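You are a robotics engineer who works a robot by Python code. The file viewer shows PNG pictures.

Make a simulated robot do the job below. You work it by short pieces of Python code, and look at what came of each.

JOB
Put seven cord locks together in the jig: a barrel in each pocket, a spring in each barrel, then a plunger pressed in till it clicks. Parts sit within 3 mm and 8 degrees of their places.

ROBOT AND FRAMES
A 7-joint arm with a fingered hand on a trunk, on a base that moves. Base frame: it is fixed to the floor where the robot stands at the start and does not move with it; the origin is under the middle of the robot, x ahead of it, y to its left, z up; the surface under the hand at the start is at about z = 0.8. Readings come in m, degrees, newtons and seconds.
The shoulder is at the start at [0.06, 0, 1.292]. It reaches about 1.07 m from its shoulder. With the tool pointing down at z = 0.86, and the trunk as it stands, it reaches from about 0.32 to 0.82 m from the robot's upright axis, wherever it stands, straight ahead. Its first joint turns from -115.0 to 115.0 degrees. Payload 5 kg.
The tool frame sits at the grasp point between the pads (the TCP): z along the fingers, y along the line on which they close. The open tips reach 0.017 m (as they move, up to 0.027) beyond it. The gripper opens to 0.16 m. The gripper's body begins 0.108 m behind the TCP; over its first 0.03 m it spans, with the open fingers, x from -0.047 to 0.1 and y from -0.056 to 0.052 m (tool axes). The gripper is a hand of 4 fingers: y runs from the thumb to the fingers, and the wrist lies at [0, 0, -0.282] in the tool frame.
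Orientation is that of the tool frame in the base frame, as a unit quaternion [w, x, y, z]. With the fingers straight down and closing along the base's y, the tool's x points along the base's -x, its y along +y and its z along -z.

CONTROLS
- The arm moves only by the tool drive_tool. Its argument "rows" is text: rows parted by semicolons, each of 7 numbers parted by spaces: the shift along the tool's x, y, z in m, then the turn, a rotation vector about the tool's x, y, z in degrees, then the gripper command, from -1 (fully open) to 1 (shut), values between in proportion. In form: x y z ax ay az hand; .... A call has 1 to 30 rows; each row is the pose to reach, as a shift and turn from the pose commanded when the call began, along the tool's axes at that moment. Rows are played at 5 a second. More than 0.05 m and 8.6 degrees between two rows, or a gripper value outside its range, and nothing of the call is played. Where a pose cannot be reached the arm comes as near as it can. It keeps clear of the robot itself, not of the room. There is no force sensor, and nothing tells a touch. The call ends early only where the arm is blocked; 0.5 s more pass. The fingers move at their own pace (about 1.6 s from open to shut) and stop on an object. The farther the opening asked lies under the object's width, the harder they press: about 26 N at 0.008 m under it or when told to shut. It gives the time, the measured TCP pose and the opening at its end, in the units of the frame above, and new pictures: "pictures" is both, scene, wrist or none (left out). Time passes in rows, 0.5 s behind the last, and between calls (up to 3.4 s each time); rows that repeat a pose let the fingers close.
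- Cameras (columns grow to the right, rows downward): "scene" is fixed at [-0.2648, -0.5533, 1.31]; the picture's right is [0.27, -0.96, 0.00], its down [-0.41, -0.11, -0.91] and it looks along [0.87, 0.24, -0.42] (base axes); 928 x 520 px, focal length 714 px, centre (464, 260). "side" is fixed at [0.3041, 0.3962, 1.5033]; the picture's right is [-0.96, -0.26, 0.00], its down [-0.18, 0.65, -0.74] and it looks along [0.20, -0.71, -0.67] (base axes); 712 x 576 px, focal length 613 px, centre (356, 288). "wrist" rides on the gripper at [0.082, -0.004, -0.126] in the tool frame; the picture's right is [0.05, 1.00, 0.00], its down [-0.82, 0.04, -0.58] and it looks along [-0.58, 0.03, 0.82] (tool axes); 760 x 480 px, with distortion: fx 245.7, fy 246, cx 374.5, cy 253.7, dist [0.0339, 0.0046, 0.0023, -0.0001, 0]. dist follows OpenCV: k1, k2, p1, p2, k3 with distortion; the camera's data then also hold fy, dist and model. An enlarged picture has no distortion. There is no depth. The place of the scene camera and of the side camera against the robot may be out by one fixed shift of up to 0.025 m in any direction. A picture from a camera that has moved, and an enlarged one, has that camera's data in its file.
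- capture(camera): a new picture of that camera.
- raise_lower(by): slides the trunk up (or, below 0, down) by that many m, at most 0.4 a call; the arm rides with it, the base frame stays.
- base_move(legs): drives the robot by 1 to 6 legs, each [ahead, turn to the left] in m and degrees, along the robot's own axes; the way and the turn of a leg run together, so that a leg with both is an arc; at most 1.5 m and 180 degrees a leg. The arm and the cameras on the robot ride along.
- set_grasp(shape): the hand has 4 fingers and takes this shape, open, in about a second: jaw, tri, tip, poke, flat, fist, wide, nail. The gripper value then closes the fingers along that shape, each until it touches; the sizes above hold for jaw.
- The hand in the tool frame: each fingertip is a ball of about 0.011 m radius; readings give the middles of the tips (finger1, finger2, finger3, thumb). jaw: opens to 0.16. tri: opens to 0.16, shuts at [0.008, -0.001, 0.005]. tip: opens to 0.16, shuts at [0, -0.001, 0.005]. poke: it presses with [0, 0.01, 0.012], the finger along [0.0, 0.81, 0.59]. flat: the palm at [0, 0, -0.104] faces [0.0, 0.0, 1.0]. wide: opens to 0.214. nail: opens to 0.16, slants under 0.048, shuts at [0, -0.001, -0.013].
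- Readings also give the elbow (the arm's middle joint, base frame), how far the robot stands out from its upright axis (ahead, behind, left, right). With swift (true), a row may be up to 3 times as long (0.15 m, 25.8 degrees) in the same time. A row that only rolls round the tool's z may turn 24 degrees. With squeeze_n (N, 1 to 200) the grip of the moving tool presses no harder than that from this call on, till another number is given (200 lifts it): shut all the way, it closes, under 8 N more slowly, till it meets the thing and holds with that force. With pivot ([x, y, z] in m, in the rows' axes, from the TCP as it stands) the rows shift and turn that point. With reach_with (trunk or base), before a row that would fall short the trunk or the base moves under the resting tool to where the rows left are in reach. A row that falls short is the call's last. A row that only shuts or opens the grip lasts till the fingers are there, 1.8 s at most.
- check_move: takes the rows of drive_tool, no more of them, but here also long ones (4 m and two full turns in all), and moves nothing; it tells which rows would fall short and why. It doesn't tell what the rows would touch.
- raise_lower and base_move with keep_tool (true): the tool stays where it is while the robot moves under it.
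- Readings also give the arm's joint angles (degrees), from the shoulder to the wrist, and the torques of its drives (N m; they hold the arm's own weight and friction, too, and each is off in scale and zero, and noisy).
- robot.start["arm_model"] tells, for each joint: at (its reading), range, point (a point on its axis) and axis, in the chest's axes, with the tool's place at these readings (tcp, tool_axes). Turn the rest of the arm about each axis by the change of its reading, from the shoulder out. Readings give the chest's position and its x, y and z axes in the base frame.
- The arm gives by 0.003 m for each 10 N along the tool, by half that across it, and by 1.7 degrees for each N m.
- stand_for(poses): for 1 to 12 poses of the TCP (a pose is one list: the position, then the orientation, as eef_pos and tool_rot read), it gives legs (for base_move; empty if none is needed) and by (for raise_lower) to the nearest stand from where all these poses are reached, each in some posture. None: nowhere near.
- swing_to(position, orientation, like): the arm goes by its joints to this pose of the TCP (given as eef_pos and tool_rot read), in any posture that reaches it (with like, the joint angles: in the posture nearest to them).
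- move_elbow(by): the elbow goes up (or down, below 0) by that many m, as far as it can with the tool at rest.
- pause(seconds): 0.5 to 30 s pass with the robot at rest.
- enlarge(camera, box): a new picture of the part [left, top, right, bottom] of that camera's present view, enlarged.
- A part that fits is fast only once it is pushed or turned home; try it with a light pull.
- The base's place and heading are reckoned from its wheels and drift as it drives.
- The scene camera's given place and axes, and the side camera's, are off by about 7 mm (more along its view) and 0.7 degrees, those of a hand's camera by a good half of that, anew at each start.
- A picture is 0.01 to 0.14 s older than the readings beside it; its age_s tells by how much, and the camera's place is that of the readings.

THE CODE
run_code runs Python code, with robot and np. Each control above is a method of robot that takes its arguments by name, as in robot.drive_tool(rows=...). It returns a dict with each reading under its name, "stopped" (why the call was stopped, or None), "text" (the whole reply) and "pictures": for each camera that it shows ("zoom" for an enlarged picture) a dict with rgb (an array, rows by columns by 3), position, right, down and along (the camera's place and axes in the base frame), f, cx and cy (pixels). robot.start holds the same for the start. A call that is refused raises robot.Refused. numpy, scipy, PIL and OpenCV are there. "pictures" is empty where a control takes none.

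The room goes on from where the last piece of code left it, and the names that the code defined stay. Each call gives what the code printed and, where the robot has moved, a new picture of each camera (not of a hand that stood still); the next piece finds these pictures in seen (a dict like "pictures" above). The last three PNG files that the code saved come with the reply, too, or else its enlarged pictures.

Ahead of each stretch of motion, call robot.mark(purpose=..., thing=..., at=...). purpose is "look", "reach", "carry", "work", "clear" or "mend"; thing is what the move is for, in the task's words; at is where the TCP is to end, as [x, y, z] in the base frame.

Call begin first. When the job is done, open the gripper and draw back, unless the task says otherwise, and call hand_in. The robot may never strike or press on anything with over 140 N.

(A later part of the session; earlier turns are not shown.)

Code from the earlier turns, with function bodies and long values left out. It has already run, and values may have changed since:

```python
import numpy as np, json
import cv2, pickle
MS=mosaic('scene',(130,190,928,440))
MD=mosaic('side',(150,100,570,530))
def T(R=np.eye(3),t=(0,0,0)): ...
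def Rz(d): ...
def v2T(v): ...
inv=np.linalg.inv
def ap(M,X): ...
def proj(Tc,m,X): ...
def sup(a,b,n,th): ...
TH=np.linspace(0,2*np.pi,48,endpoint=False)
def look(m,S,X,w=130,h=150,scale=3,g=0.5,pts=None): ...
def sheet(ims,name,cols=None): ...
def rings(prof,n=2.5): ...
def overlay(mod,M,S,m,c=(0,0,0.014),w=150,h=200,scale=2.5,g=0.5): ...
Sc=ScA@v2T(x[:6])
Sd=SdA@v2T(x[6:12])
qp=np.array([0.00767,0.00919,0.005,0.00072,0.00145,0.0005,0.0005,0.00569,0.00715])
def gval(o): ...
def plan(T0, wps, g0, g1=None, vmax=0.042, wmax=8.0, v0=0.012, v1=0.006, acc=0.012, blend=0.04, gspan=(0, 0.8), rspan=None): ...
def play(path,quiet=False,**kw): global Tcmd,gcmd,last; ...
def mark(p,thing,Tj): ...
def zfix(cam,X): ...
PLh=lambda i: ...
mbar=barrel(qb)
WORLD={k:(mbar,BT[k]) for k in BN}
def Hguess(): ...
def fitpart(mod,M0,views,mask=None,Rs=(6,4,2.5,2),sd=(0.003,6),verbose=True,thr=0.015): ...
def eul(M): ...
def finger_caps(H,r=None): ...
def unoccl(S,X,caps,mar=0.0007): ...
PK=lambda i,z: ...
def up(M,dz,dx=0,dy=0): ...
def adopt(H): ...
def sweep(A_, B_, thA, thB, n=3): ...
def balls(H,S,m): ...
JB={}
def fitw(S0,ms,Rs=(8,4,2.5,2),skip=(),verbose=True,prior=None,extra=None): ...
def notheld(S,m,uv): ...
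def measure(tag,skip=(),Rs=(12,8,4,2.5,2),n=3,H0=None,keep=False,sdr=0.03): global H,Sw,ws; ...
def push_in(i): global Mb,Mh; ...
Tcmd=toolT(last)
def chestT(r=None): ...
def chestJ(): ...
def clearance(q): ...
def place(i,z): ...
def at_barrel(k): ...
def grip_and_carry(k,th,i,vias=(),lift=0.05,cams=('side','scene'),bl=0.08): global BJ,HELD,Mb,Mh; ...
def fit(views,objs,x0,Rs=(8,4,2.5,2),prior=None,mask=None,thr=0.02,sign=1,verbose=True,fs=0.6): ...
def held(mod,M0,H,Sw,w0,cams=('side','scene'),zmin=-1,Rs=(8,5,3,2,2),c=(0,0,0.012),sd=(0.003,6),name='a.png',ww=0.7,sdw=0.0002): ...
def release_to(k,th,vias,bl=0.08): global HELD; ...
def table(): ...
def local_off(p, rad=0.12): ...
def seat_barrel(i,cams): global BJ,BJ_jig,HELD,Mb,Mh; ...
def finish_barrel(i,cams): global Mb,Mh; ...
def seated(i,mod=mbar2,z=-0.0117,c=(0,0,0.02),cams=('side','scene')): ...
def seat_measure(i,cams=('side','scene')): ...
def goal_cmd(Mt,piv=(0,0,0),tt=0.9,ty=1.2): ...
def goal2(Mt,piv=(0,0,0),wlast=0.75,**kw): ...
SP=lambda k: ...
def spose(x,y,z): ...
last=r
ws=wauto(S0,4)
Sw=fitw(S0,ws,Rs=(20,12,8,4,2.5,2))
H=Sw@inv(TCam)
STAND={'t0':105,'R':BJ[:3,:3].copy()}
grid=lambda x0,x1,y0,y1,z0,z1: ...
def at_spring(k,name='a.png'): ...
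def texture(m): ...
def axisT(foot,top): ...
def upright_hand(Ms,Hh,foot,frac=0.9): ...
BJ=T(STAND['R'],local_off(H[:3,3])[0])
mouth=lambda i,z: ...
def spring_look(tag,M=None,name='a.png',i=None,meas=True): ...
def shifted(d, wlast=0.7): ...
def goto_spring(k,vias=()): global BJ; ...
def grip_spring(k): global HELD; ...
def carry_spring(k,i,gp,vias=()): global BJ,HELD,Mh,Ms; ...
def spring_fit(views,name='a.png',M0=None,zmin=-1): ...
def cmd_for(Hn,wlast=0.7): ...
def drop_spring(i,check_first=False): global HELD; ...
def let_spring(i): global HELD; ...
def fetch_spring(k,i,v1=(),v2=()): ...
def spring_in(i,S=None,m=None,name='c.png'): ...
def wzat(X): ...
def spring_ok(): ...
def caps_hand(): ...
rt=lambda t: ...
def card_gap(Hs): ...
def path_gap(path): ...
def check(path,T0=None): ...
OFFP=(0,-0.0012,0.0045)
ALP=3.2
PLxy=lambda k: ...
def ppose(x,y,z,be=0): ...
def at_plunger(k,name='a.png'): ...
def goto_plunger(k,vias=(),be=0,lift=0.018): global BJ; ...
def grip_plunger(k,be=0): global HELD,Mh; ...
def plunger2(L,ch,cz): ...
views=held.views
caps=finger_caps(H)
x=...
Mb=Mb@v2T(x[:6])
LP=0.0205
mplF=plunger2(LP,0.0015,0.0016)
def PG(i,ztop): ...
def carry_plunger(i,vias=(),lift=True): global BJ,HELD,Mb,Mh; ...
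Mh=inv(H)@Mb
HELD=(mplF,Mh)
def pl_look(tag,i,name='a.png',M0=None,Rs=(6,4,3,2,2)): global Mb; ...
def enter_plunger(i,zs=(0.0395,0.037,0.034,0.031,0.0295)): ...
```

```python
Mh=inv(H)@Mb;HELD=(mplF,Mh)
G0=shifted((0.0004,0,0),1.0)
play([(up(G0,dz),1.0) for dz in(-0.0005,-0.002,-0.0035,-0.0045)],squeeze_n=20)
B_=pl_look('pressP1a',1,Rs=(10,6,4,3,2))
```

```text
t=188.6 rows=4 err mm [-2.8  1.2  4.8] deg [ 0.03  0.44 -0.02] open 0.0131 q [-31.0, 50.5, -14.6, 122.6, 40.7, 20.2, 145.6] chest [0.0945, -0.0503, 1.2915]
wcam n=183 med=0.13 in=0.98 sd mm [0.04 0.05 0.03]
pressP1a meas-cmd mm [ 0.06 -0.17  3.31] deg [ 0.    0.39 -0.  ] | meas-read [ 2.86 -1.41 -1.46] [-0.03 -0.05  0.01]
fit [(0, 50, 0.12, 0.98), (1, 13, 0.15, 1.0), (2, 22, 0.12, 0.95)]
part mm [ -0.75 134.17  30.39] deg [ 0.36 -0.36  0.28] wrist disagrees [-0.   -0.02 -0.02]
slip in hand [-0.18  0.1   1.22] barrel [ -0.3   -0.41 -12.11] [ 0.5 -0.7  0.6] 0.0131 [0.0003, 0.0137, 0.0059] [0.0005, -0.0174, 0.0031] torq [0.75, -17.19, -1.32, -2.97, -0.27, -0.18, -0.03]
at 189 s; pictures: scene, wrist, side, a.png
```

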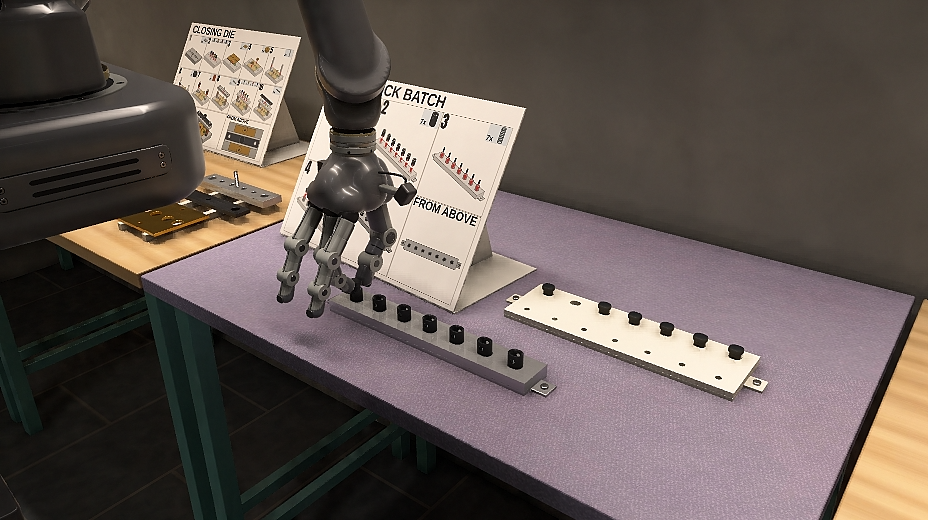

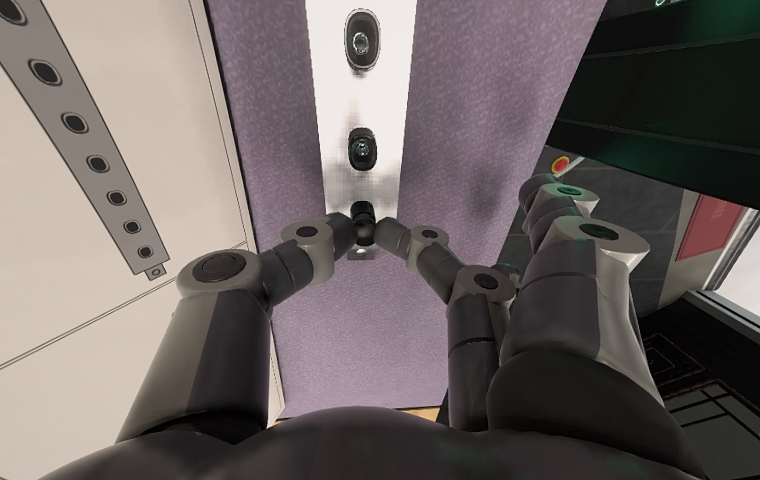

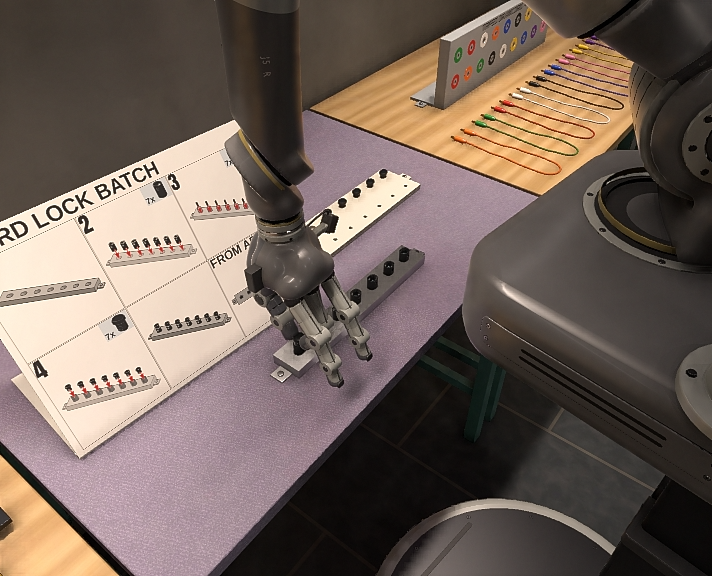

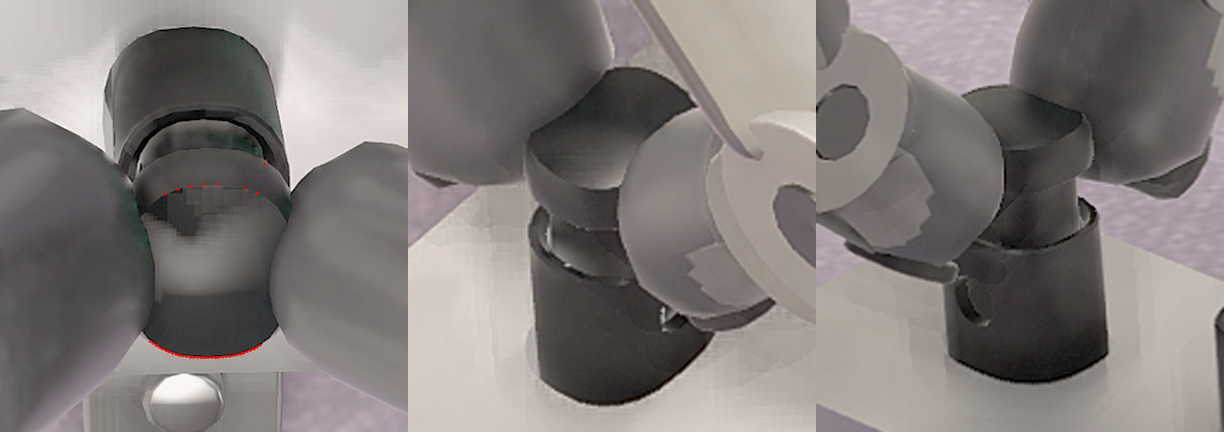

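```python
o=np.array([0.0752,0.0201,-0.016]);eu=np.array([0.1093,0.4359,-0.0169])-o;eu/=np.linalg.norm(eu);ev=np.array([0.2245,0.0061,0.2468])-o;ev-=eu*(ev@eu);ev/=np.linalg.norm(ev)
def rect(S,m,u0,u1,v0,v1,ppm=9000):
    uu,vv=np.meshgrid(np.arange(u1,u0,-1/ppm),np.arange(v1,v0,-1/ppm));P=o+uu[...,None]*eu+vv[...,None]*ev;q=(proj(S,m,P)-0.5).astype(np.float32)
    return (255*(cv2.remap(m['rgb'],q[...,0],q[...,1],cv2.INTER_CUBIC)/255.)**0.7).astype(np.uint8)
sheet([rect(Sd,MD,0.13,0.28,0.03,0.12),rect(Sc,MS,0.13,0.28,0.03,0.12)],'a.png',1)
```

```text
at 189 s; pictures: a.png
```

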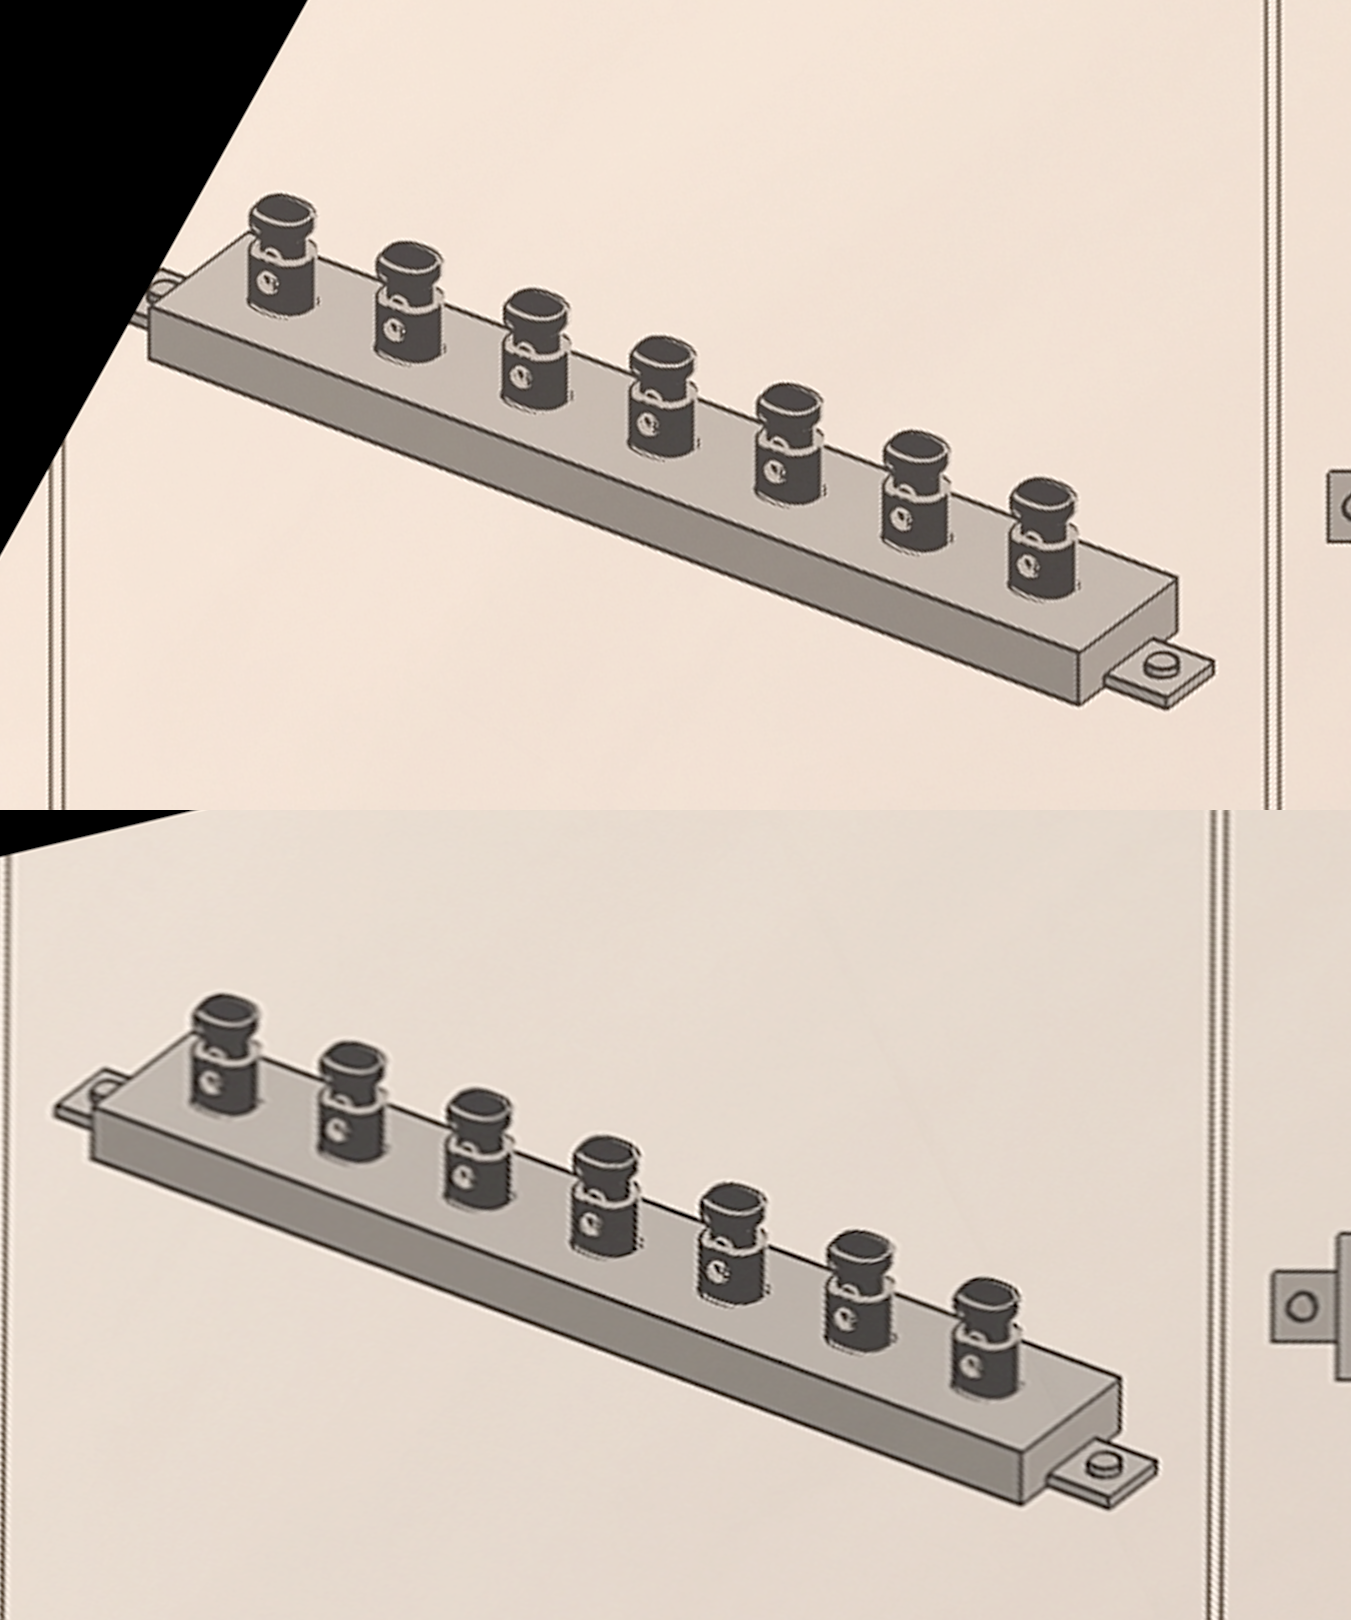

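```python
Gp=Tcmd.copy()
play([(up(Gp,dz),1.0) for dz in(0.003,0.006,0.008)],squeeze_n=12)
B_=pl_look('inpullP1',1,Rs=(12,8,4,3,2),M0=up(Mb,0.002))
```

```text
t=189.6 rows=3 err mm [-2.7  1.4  0.7] deg [-0.03  0.34 -0.01] open 0.0106 q [-31.6, 49.9, -15.2, 122.9, 40.4, 20.7, 145.8] chest [0.0951, -0.0505, 1.2913]
wcam n=179 med=0.12 in=0.98 sd mm [0.04 0.05 0.03]
inpullP1 meas-cmd mm [ 0.    0.29 -0.77] deg [-0.07  0.37 -0.05] | meas-read [ 2.66 -1.13 -1.43] [-0.04  0.03 -0.04]
fit [(0, 57, 0.11, 0.96), (1, 18, 0.13, 1.0), (2, 26, 0.09, 0.81)]
part mm [ -0.53 134.55  32.56] deg [-0.21  0.22  0.12] wrist disagrees [ 0.07 -0.   -0.03]
slip in hand [ 0.1   0.03 -0.55] barrel [ -0.43  -0.47 -10.08] [-0.2 -0.1  0.6] 0.0106 [0.0003, 0.0137, 0.0059] [0.0004, -0.0187, 0.0043] torq [-0.27, -19.64, -2.32, -4.27, -0.42, 0.27, 0.18]
at 190 s; pictures: scene, wrist, side, a.png
```

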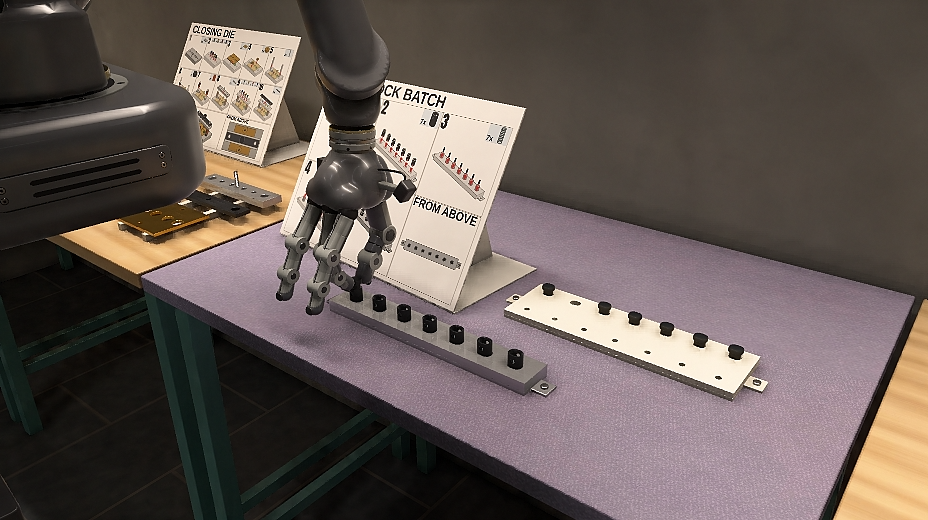

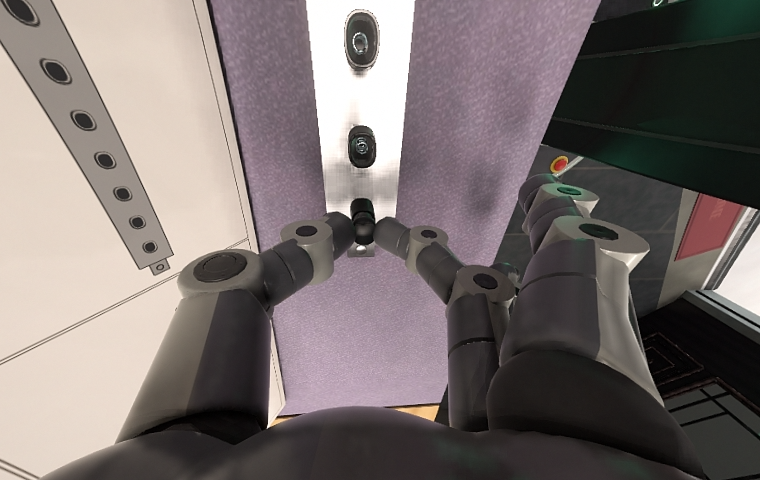

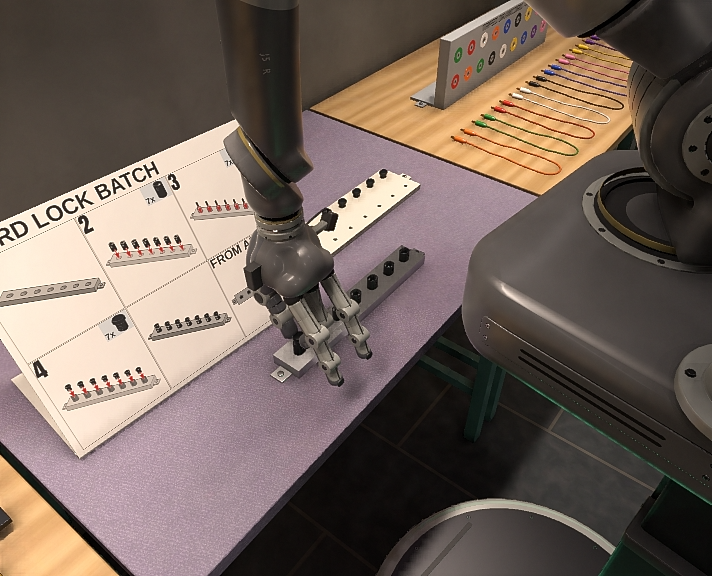

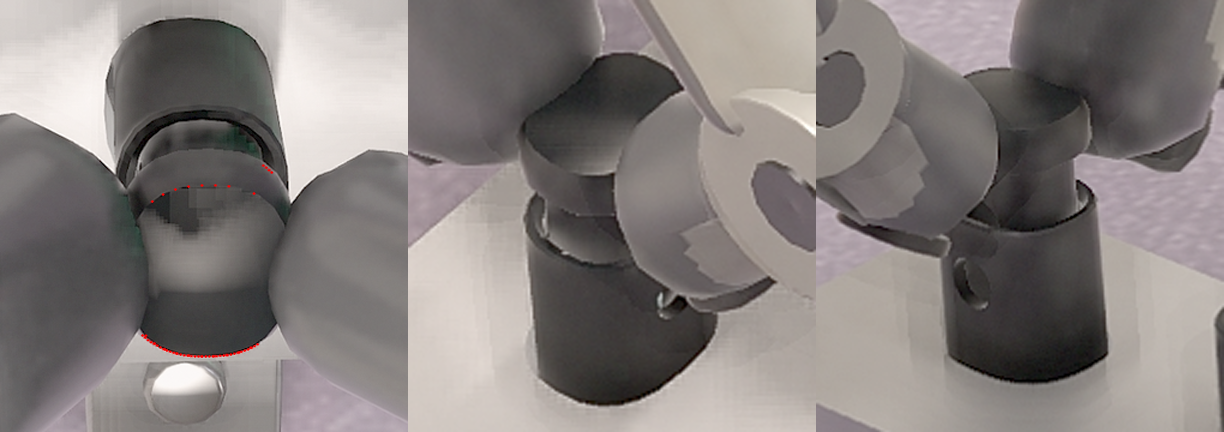

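```python
def set_down(B_):
    global HELD
    dz=-0.0119-B_[2,3]
    play([(up(Tcmd,dz*0.7),1.0),(up(Tcmd,dz),1.0)],quiet=True)
    mark('clear','plunger',up(Hguess(),0.03));play([(Tcmd,gval(0.032))],quiet=True);HELD=None
LOCK={}
def lock_measure(i):
    vs=[zfix(cm,mouth(i,0.016)) for cm in('side','scene')]
    B_=fitpart(mbar,JB[i],vs,mask=lambda oi,v,p,X,own:(X[:,2]>0.001)&(X[:,2]<0.0165),Rs=(5,3,2,2),verbose=False,sd=(0.002,3));q1=[round(float((abs(e)<1).mean()),2) for e in fit.r]
    P_=fitpart(mplF,B_@T(np.eye(3),(0,0,0.0425)),vs,mask=lambda oi,v,p,X,own:X[:,2]>0.023,Rs=(5,3,2,2),verbose=False,sd=(0.002,3));q2=[round(float((abs(e)<1).mean()),2) for e in fit.r]
    print('lock',i,'barrel',((B_[:3,3]-PK(i,0)[:3,3])*1000).round(2),eul(B_).round(1),'| plunger top in barrel',((inv(B_)@P_)[:3,3]*1000).round(2),eul(inv(B_)@P_).round(1),q1,q2)
    JB[i]=B_;LOCK[i]=P_;mj=dict(mbar);mj['zmin']=0.003;WORLD.pop('J%d'%i,None);mp=dict(hulls=mplF['hulls'][:1],loops=[],zmin=0.02);WORLD['L%d'%i]=(mp,P_)
    return [look(m,S,mouth(i,0.016),130,190,2,0.55) for S,m in vs]
set_down(B_)
goto_plunger(1,[ppose(0.015,-0.085,0.062,-5),ppose(0.13,-0.095,0.058,-8)],be=-8,lift=0.034)
sheet(lock_measure(1),'b.png')
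```

```text
t=195.3 rows=15 err mm [-4.2  1.7 -0.8] deg [-0.13  0.49  0.32] open 0.0309 q [-3.4, 66.9, -17.7, 82.3, 22.1, 50.2, 127.1] chest [0.0951, -0.0525, 1.2934]
wcam n=185 med=0.13 in=0.94 sd mm [0.02 0.03 0.03]
gP1 meas-cmd mm [-0.43 -0.02 -0.84] deg [-0.17  0.56  0.2 ] | meas-read [ 3.79 -1.68 -0.01] [-0.04  0.07 -0.13]
head top in hand [ 0.08 -1.73  5.25] hand z 12.67 [[0.0299, 0.1229, -0.0134], [-0.0007, 0.0261, 0.0058], [-0.0303, 0.1261, -0.0149], [-0.0007, -0.0284, 0.0039]]
lock 1 barrel [ -0.41  -0.53 -11.78] [-0.2 -0.2 -0.6] | plunger top in barrel [ 0.03 -0.06 42.54] [ 0.2 -0.  -0.7] [0.92, 0.87] [0.97, 0.89]
at 195 s; pictures: scene, wrist, side, a.png, b.png
```

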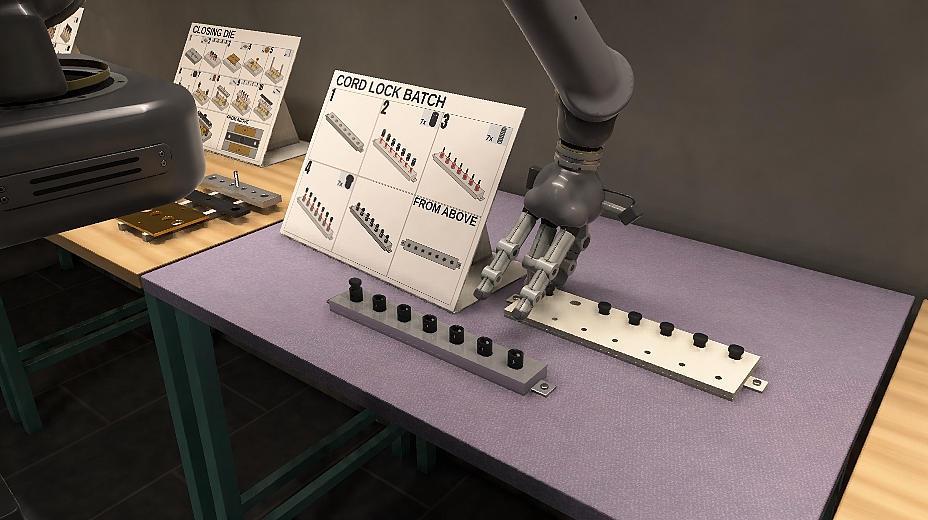

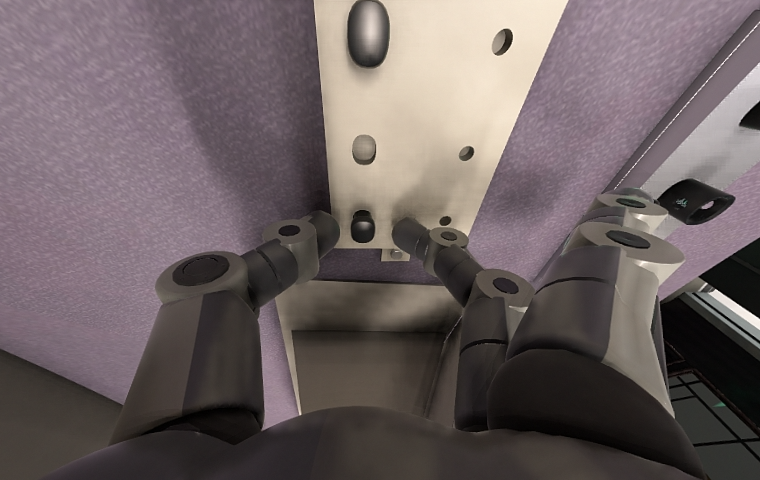

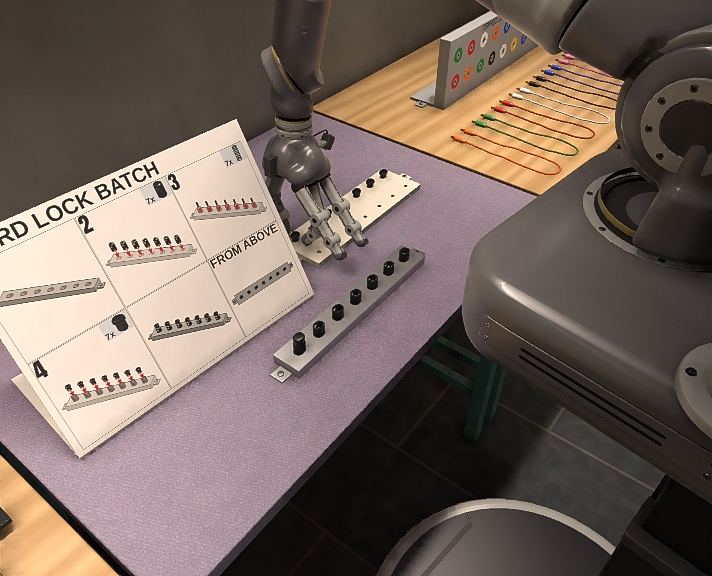

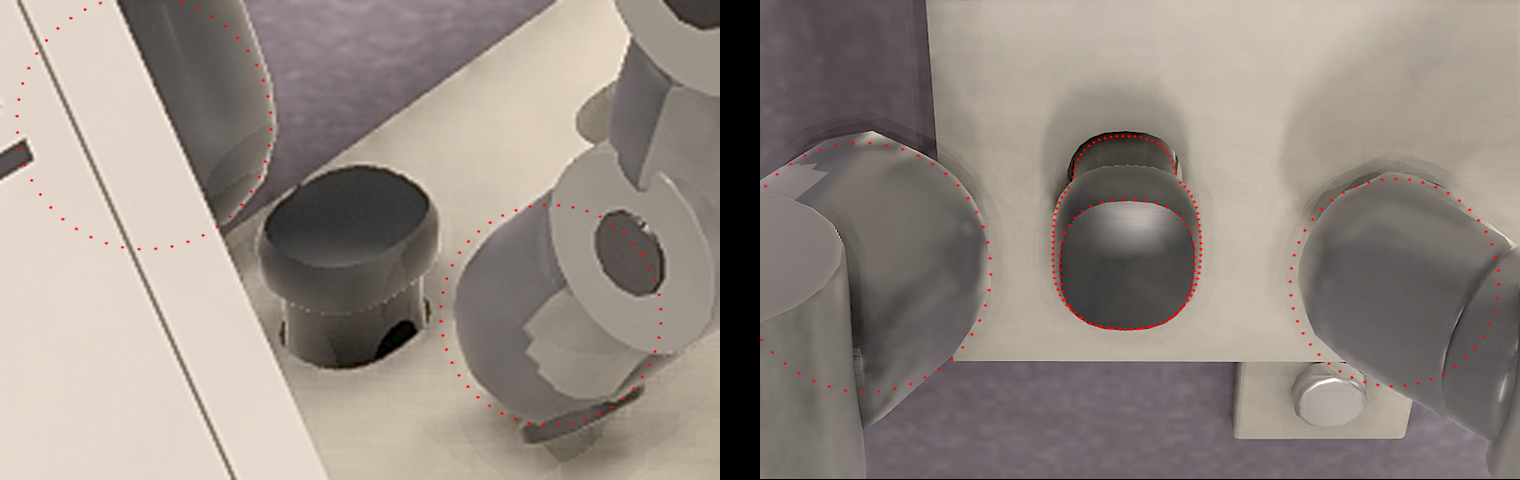

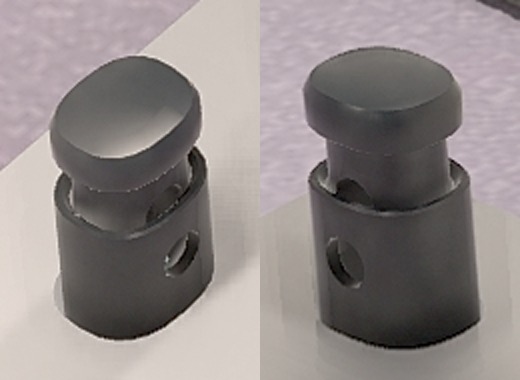

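```python
print(ALP,OFFP)
for zp in(0.008,0.0087):
    gp=ppose(*PLxy(1),zp,-8);print((gp[:3,3]-H[:3,3])*1000, (inv(gp)@PLh(0))[:3,3]*1000)
print((inv(ppose(*PLxy(2),0.008,0))@PLh(1))[:3,3]*1000)
print(last['fingertips'],last['opening'])
```

```text
3.2 (0, -0.0012, 0.0045)
[ 0.428   0.019  -0.1553] [ 0.0889 -1.2357  5.1328]
[0.428  0.019  0.5447] [ 0.1862 -1.2748  5.8249]
[ 0.     -1.2357  5.139 ]
[[0.0299, 0.1229, -0.0134], [-0.0007, 0.0261, 0.0058], [-0.0303, 0.1261, -0.0149], [-0.0007, -0.0284, 0.0039]] 0.0309
at 195 s; pictures: none, as the robot has not moved
```

```python
ZP=0.0084
gp=grip_plunger(1,be=-8)
ZP=0.008
print(last['opening'])
assert 0.005<last['opening']<0.02
```

```text
0.0124 [[0.0302, 0.1075, -0.0012], [-0.0003, 0.0138, 0.0064], [-0.03, 0.1066, -0.0022], [-0.0002, -0.02, 0.0044]]
0.0124
at 197 s; pictures: scene, wrist, side
```

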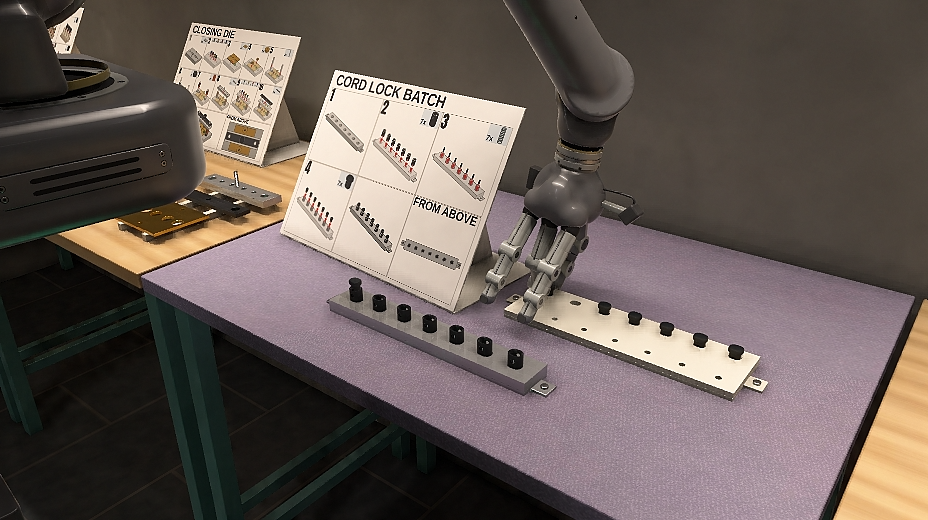

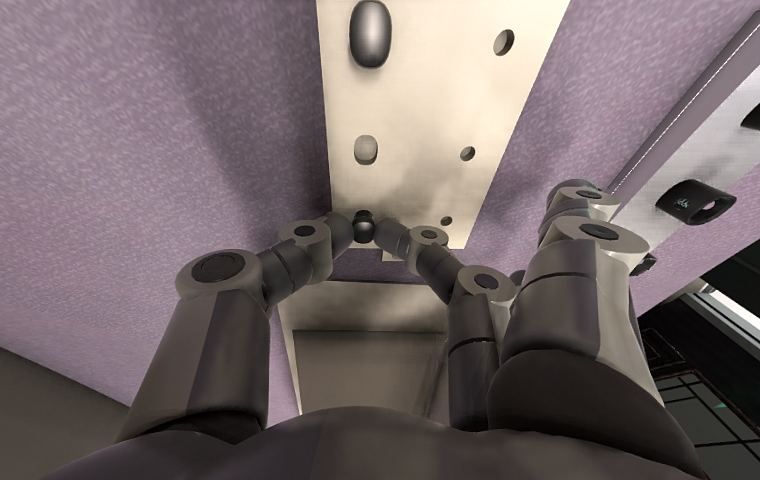

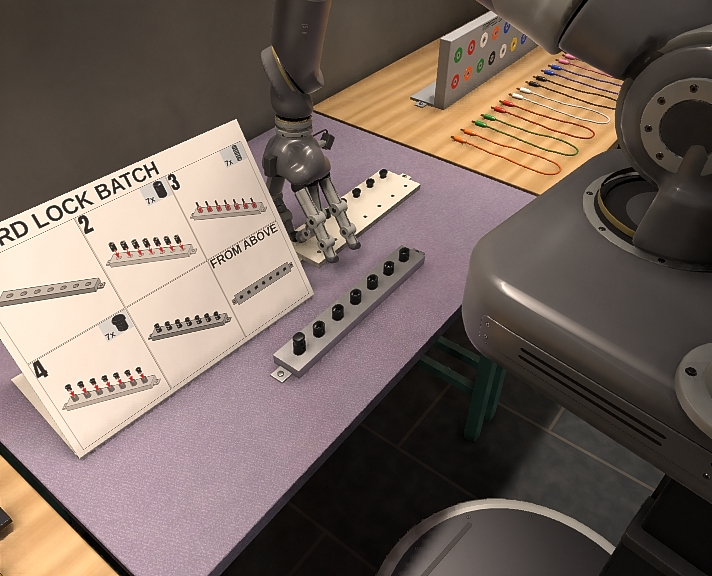

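```python
carry_plunger(2,[ppose(0.13,-0.095,0.062,-8),ppose(0.015,-0.085,0.063,-8)])
print(eul(Mb), Mh[:3,3]*1000, eul(Mh))
```

```text
t=200.8 rows=16 err mm [-3.6  3.3 -1.1] deg [0.19 0.56 0.08] open 0.0119 q [-10.9, 47.0, -5.8, 125.2, 42.3, 19.7, 128.7] chest [0.0962, -0.0515, 1.2924]
wcam n=265 med=0.20 in=0.90 sd mm [0.04 0.05 0.03]
hovP2 meas-cmd mm [-0.08  0.46 -1.15] deg [ 0.15  0.67 -0.02] | meas-read [ 3.55 -2.84 -0.01] [-0.04  0.11 -0.1 ]
fit [(0, 105, 0.31, 0.73), (1, 60, 0.28, 0.88), (2, 52, 0.17, 0.83)]
part mm [-0.59 90.85 42.56] deg [ 0.1  -2.11  0.74] wrist disagrees [ 0.13 -0.14  0.  ]
foot - mouth [-0.02  0.76  4.07] [[0.0304, 0.1054, 0.0003], [-0.0012, 0.0152, 0.0065], [-0.0296, 0.0991, 0.0023], [0.0003, -0.0192, 0.0045]]
[ 0.0959 -2.1056  0.7449] [-0.1857 -0.5891  4.8938] [171.8615   5.8296 -91.4586]
at 201 s; pictures: scene, wrist, side, a.png
```

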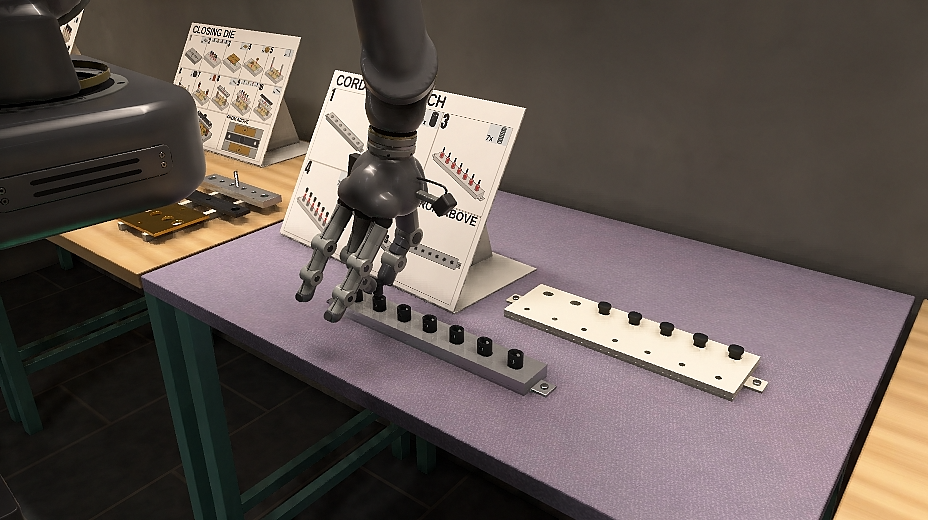

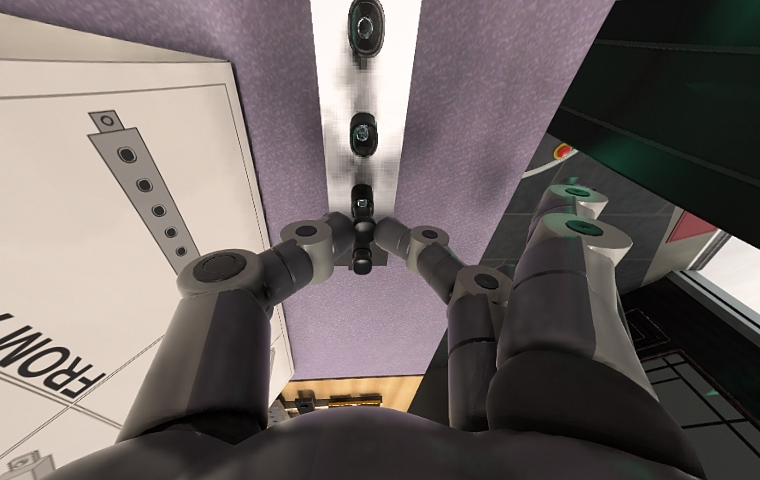

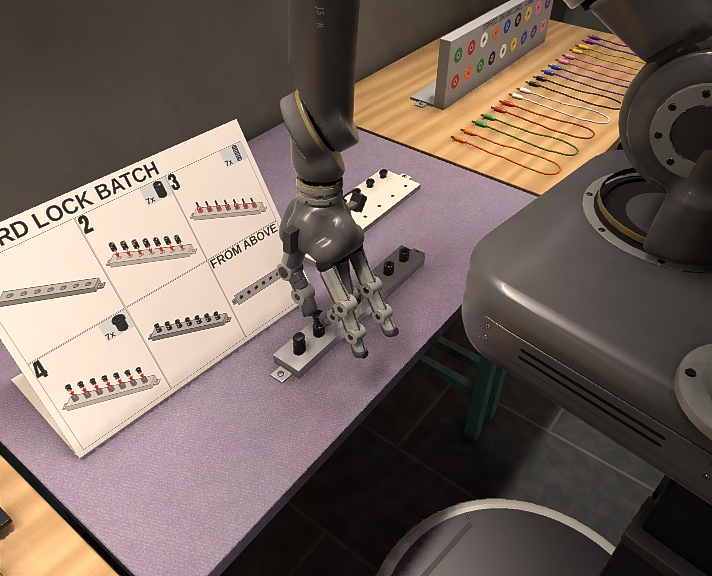

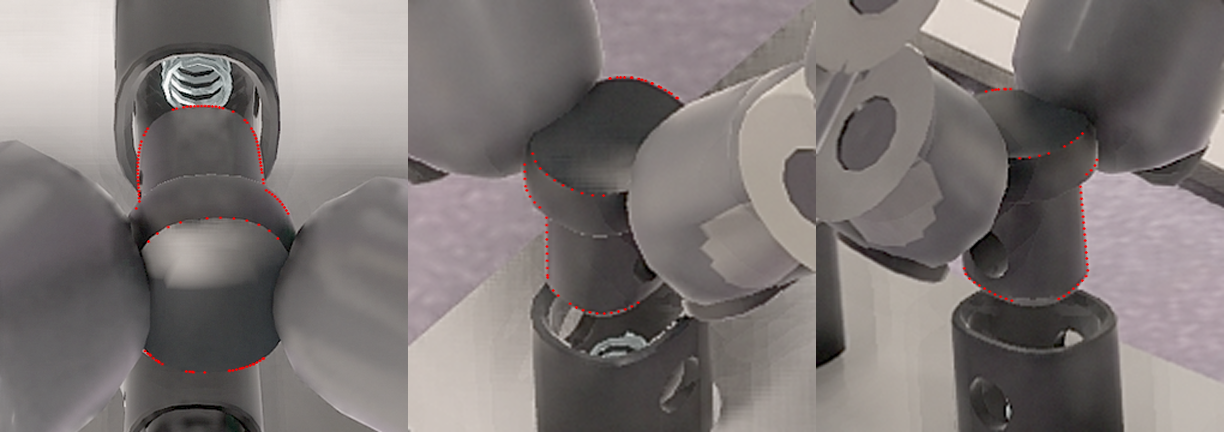

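```python
mark('work','plunger',PG(2,0.024)@inv(Mh)); enter_plunger(2)
B_=pl_look('inP2',2)
```

```text
t=201.9 rows=5 err mm [-3.1  2.6  1.1] deg [0.29 0.22 0.01] open 0.012 q [-12.5, 49.4, -7.5, 122.8, 40.8, 22.2, 129.7] chest [0.0959, -0.0515, 1.2925]
wcam n=204 med=0.13 in=0.95 sd mm [0.04 0.04 0.03]
inP2 meas-cmd mm [0.01 0.51 0.64] deg [ 0.06  0.22 -0.02] | meas-read [ 3.14 -2.08 -0.42] [-0.23 -0.   -0.02]
fit [(0, 41, 0.13, 0.98), (1, 30, 0.12, 0.97), (2, 23, 0.17, 0.91)]
part mm [ 0.27 90.18 31.57] deg [ 0.01  0.27 -0.37] wrist disagrees [ 0.04 -0.03 -0.04]
slip in hand [-0.01 -0.07  0.53] barrel [  0.24   0.3  -11.91] [ 0.6 -0.1  0.5] 0.012 [-0.0012, 0.0152, 0.0065] [0.0002, -0.0176, 0.0042] torq [0.43, -19.56, 0.15, -4.01, -0.19, 0.15, -0.07]
at 203 s; pictures: scene, wrist, side, a.png
```

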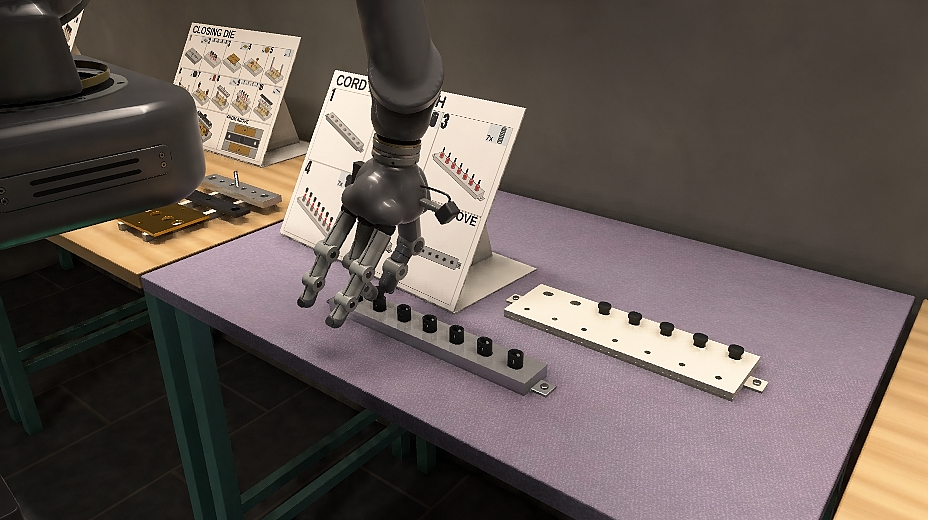

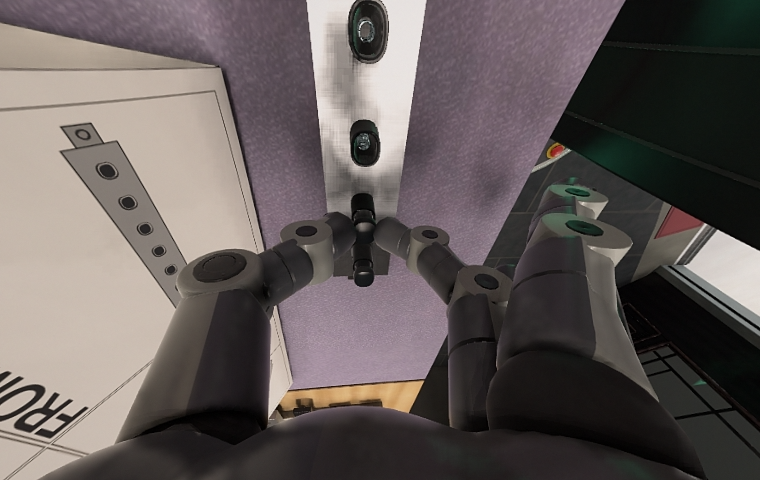

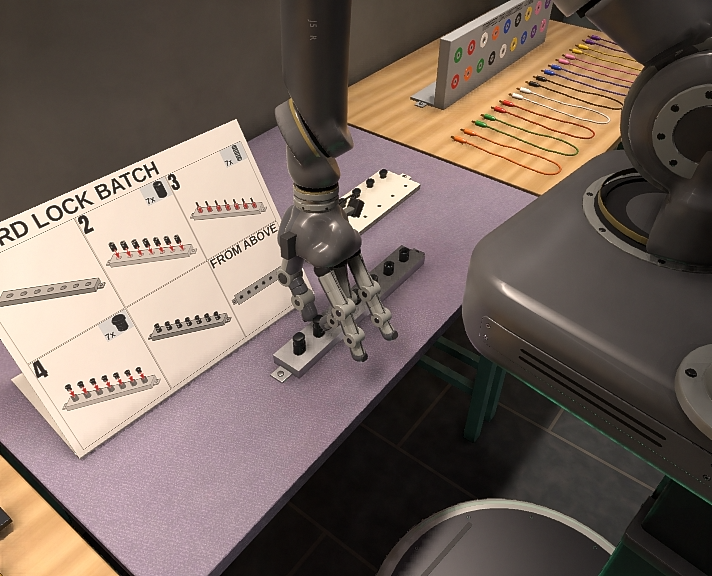

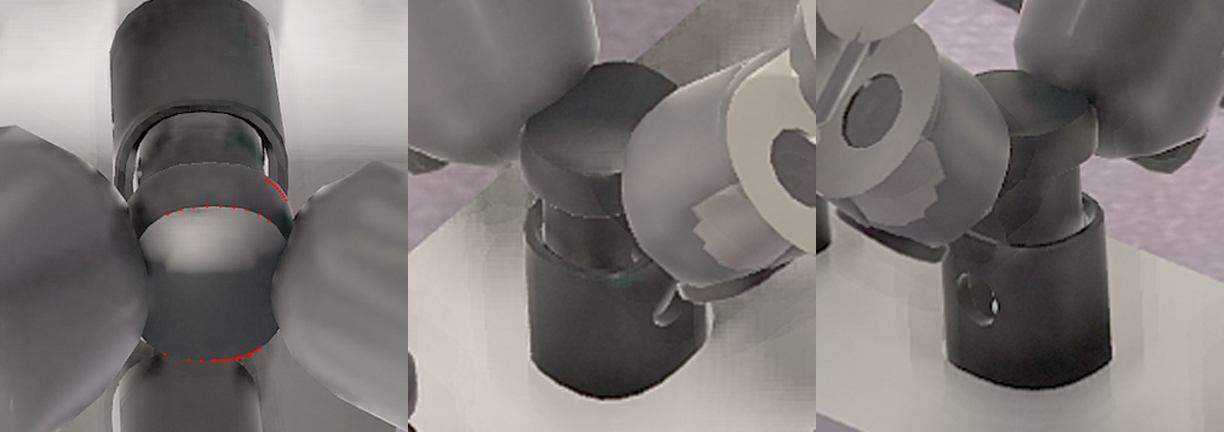

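```python
Mh=inv(H)@Mb;G0=Tcmd.copy()
play([(up(G0,dz),1.0) for dz in(-0.001,-0.0025,-0.004,-0.0055)],squeeze_n=20)
B_=pl_look('pressP2',2,M0=up(Mb,-0.001))
```

```text
t=204.1 rows=4 err mm [-1.2  1.5  4.3] deg [0.22 0.12 0.  ] open 0.013 q [-12.2, 49.9, -7.3, 122.5, 41.0, 22.0, 129.4] chest [0.0947, -0.0523, 1.2918]
wcam n=199 med=0.11 in=0.93 sd mm [0.04 0.04 0.03]
pressP2 meas-cmd mm [ 0.53 -0.04  3.24] deg [0.09 0.19 0.01] | meas-read [ 1.72 -1.58 -1.03] [-0.13  0.07  0.01]
fit [(0, 44, 0.2, 0.82), (1, 30, 0.19, 0.97), (2, 18, 0.11, 1.0)]
part mm [ 0.43 89.55 30.35] deg [ 0.77 -0.29 -1.1 ] wrist disagrees [-0.    0.01  0.02]
slip in hand [-0.37 -0.1   1.68] barrel [  0.42   0.3  -12.15] [ 1.3 -0.2  0.1] 0.013 [0.0004, 0.0155, 0.005] [0.0006, -0.0173, 0.0035] torq [0.6, -17.55, -0.1, -3.71, -0.34, -0.2, -0.03]
at 204 s; pictures: scene, wrist, side, a.png
```

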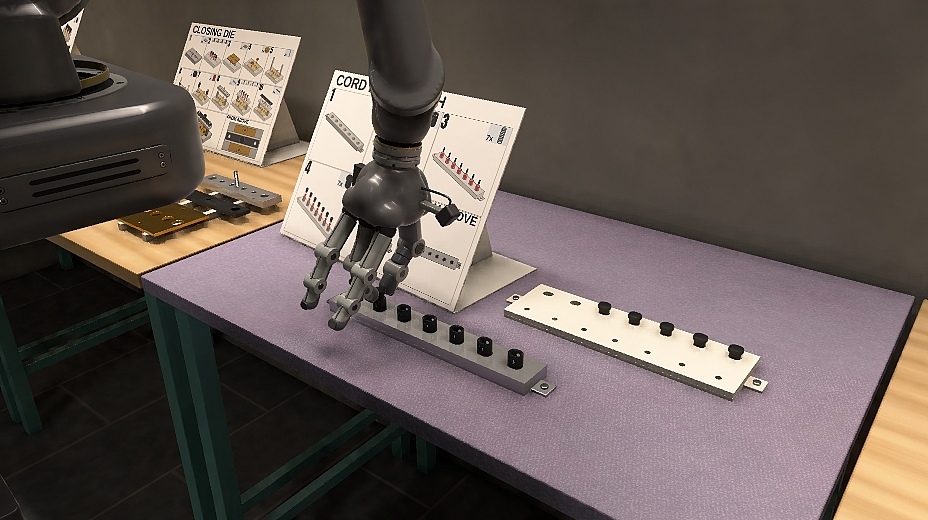

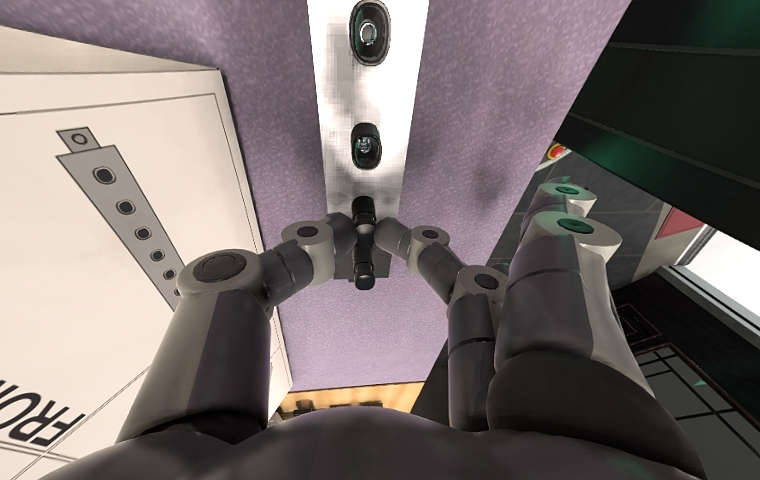

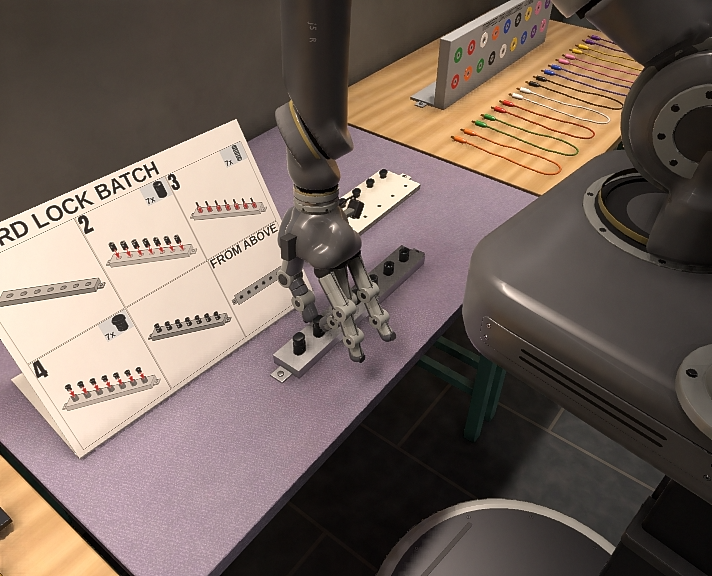

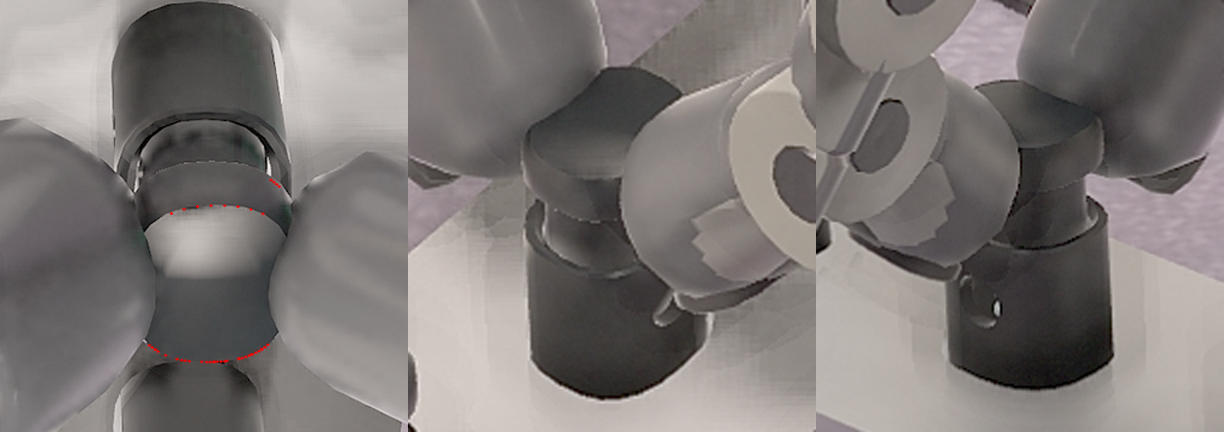

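```python
Mh=inv(H)@Mb;Gp=Tcmd.copy()
play([(up(Gp,dz),1.0) for dz in(0.003,0.006,0.008)],squeeze_n=12)
B_=pl_look('inpullP2',2,Rs=(12,8,4,3,2),M0=up(Mb,0.002))
print((Mb[2,3]-B_[2,3])*1000)
```

```text
t=205.3 rows=3 err mm [-3.1  1.3  0.8] deg [0.13 0.19 0.01] open 0.0118 q [-12.7, 49.2, -7.8, 123.0, 40.7, 22.5, 129.6] chest [0.0951, -0.0512, 1.2917]
wcam n=210 med=0.12 in=0.95 sd mm [0.04 0.04 0.03]
inpullP2 meas-cmd mm [-0.1  -0.06 -0.1 ] deg [ 0.06  0.22 -0.03] | meas-read [ 3.04 -1.34 -0.87] [-0.07  0.03 -0.05]
fit [(0, 35, 0.11, 0.97), (1, 31, 0.19, 0.97), (2, 22, 0.26, 0.95)]
part mm [ 0.05 89.58 33.55] deg [ 0.44  1.2  -1.26] wrist disagrees [ 0.07  0.   -0.01]
slip in hand [ 0.24  0.04 -1.46] barrel [-0.32  0.04 -9.02] [0.6 0.4 0.8] 0.0118 [-0.0002, 0.0147, 0.0059] [-0.0004, -0.0179, 0.0045] torq [-0.43, -20.55, -0.11, -4.54, -0.31, 0.38, 0.03]
42.57013203817383
at 205 s; pictures: scene, wrist, side, a.png
```

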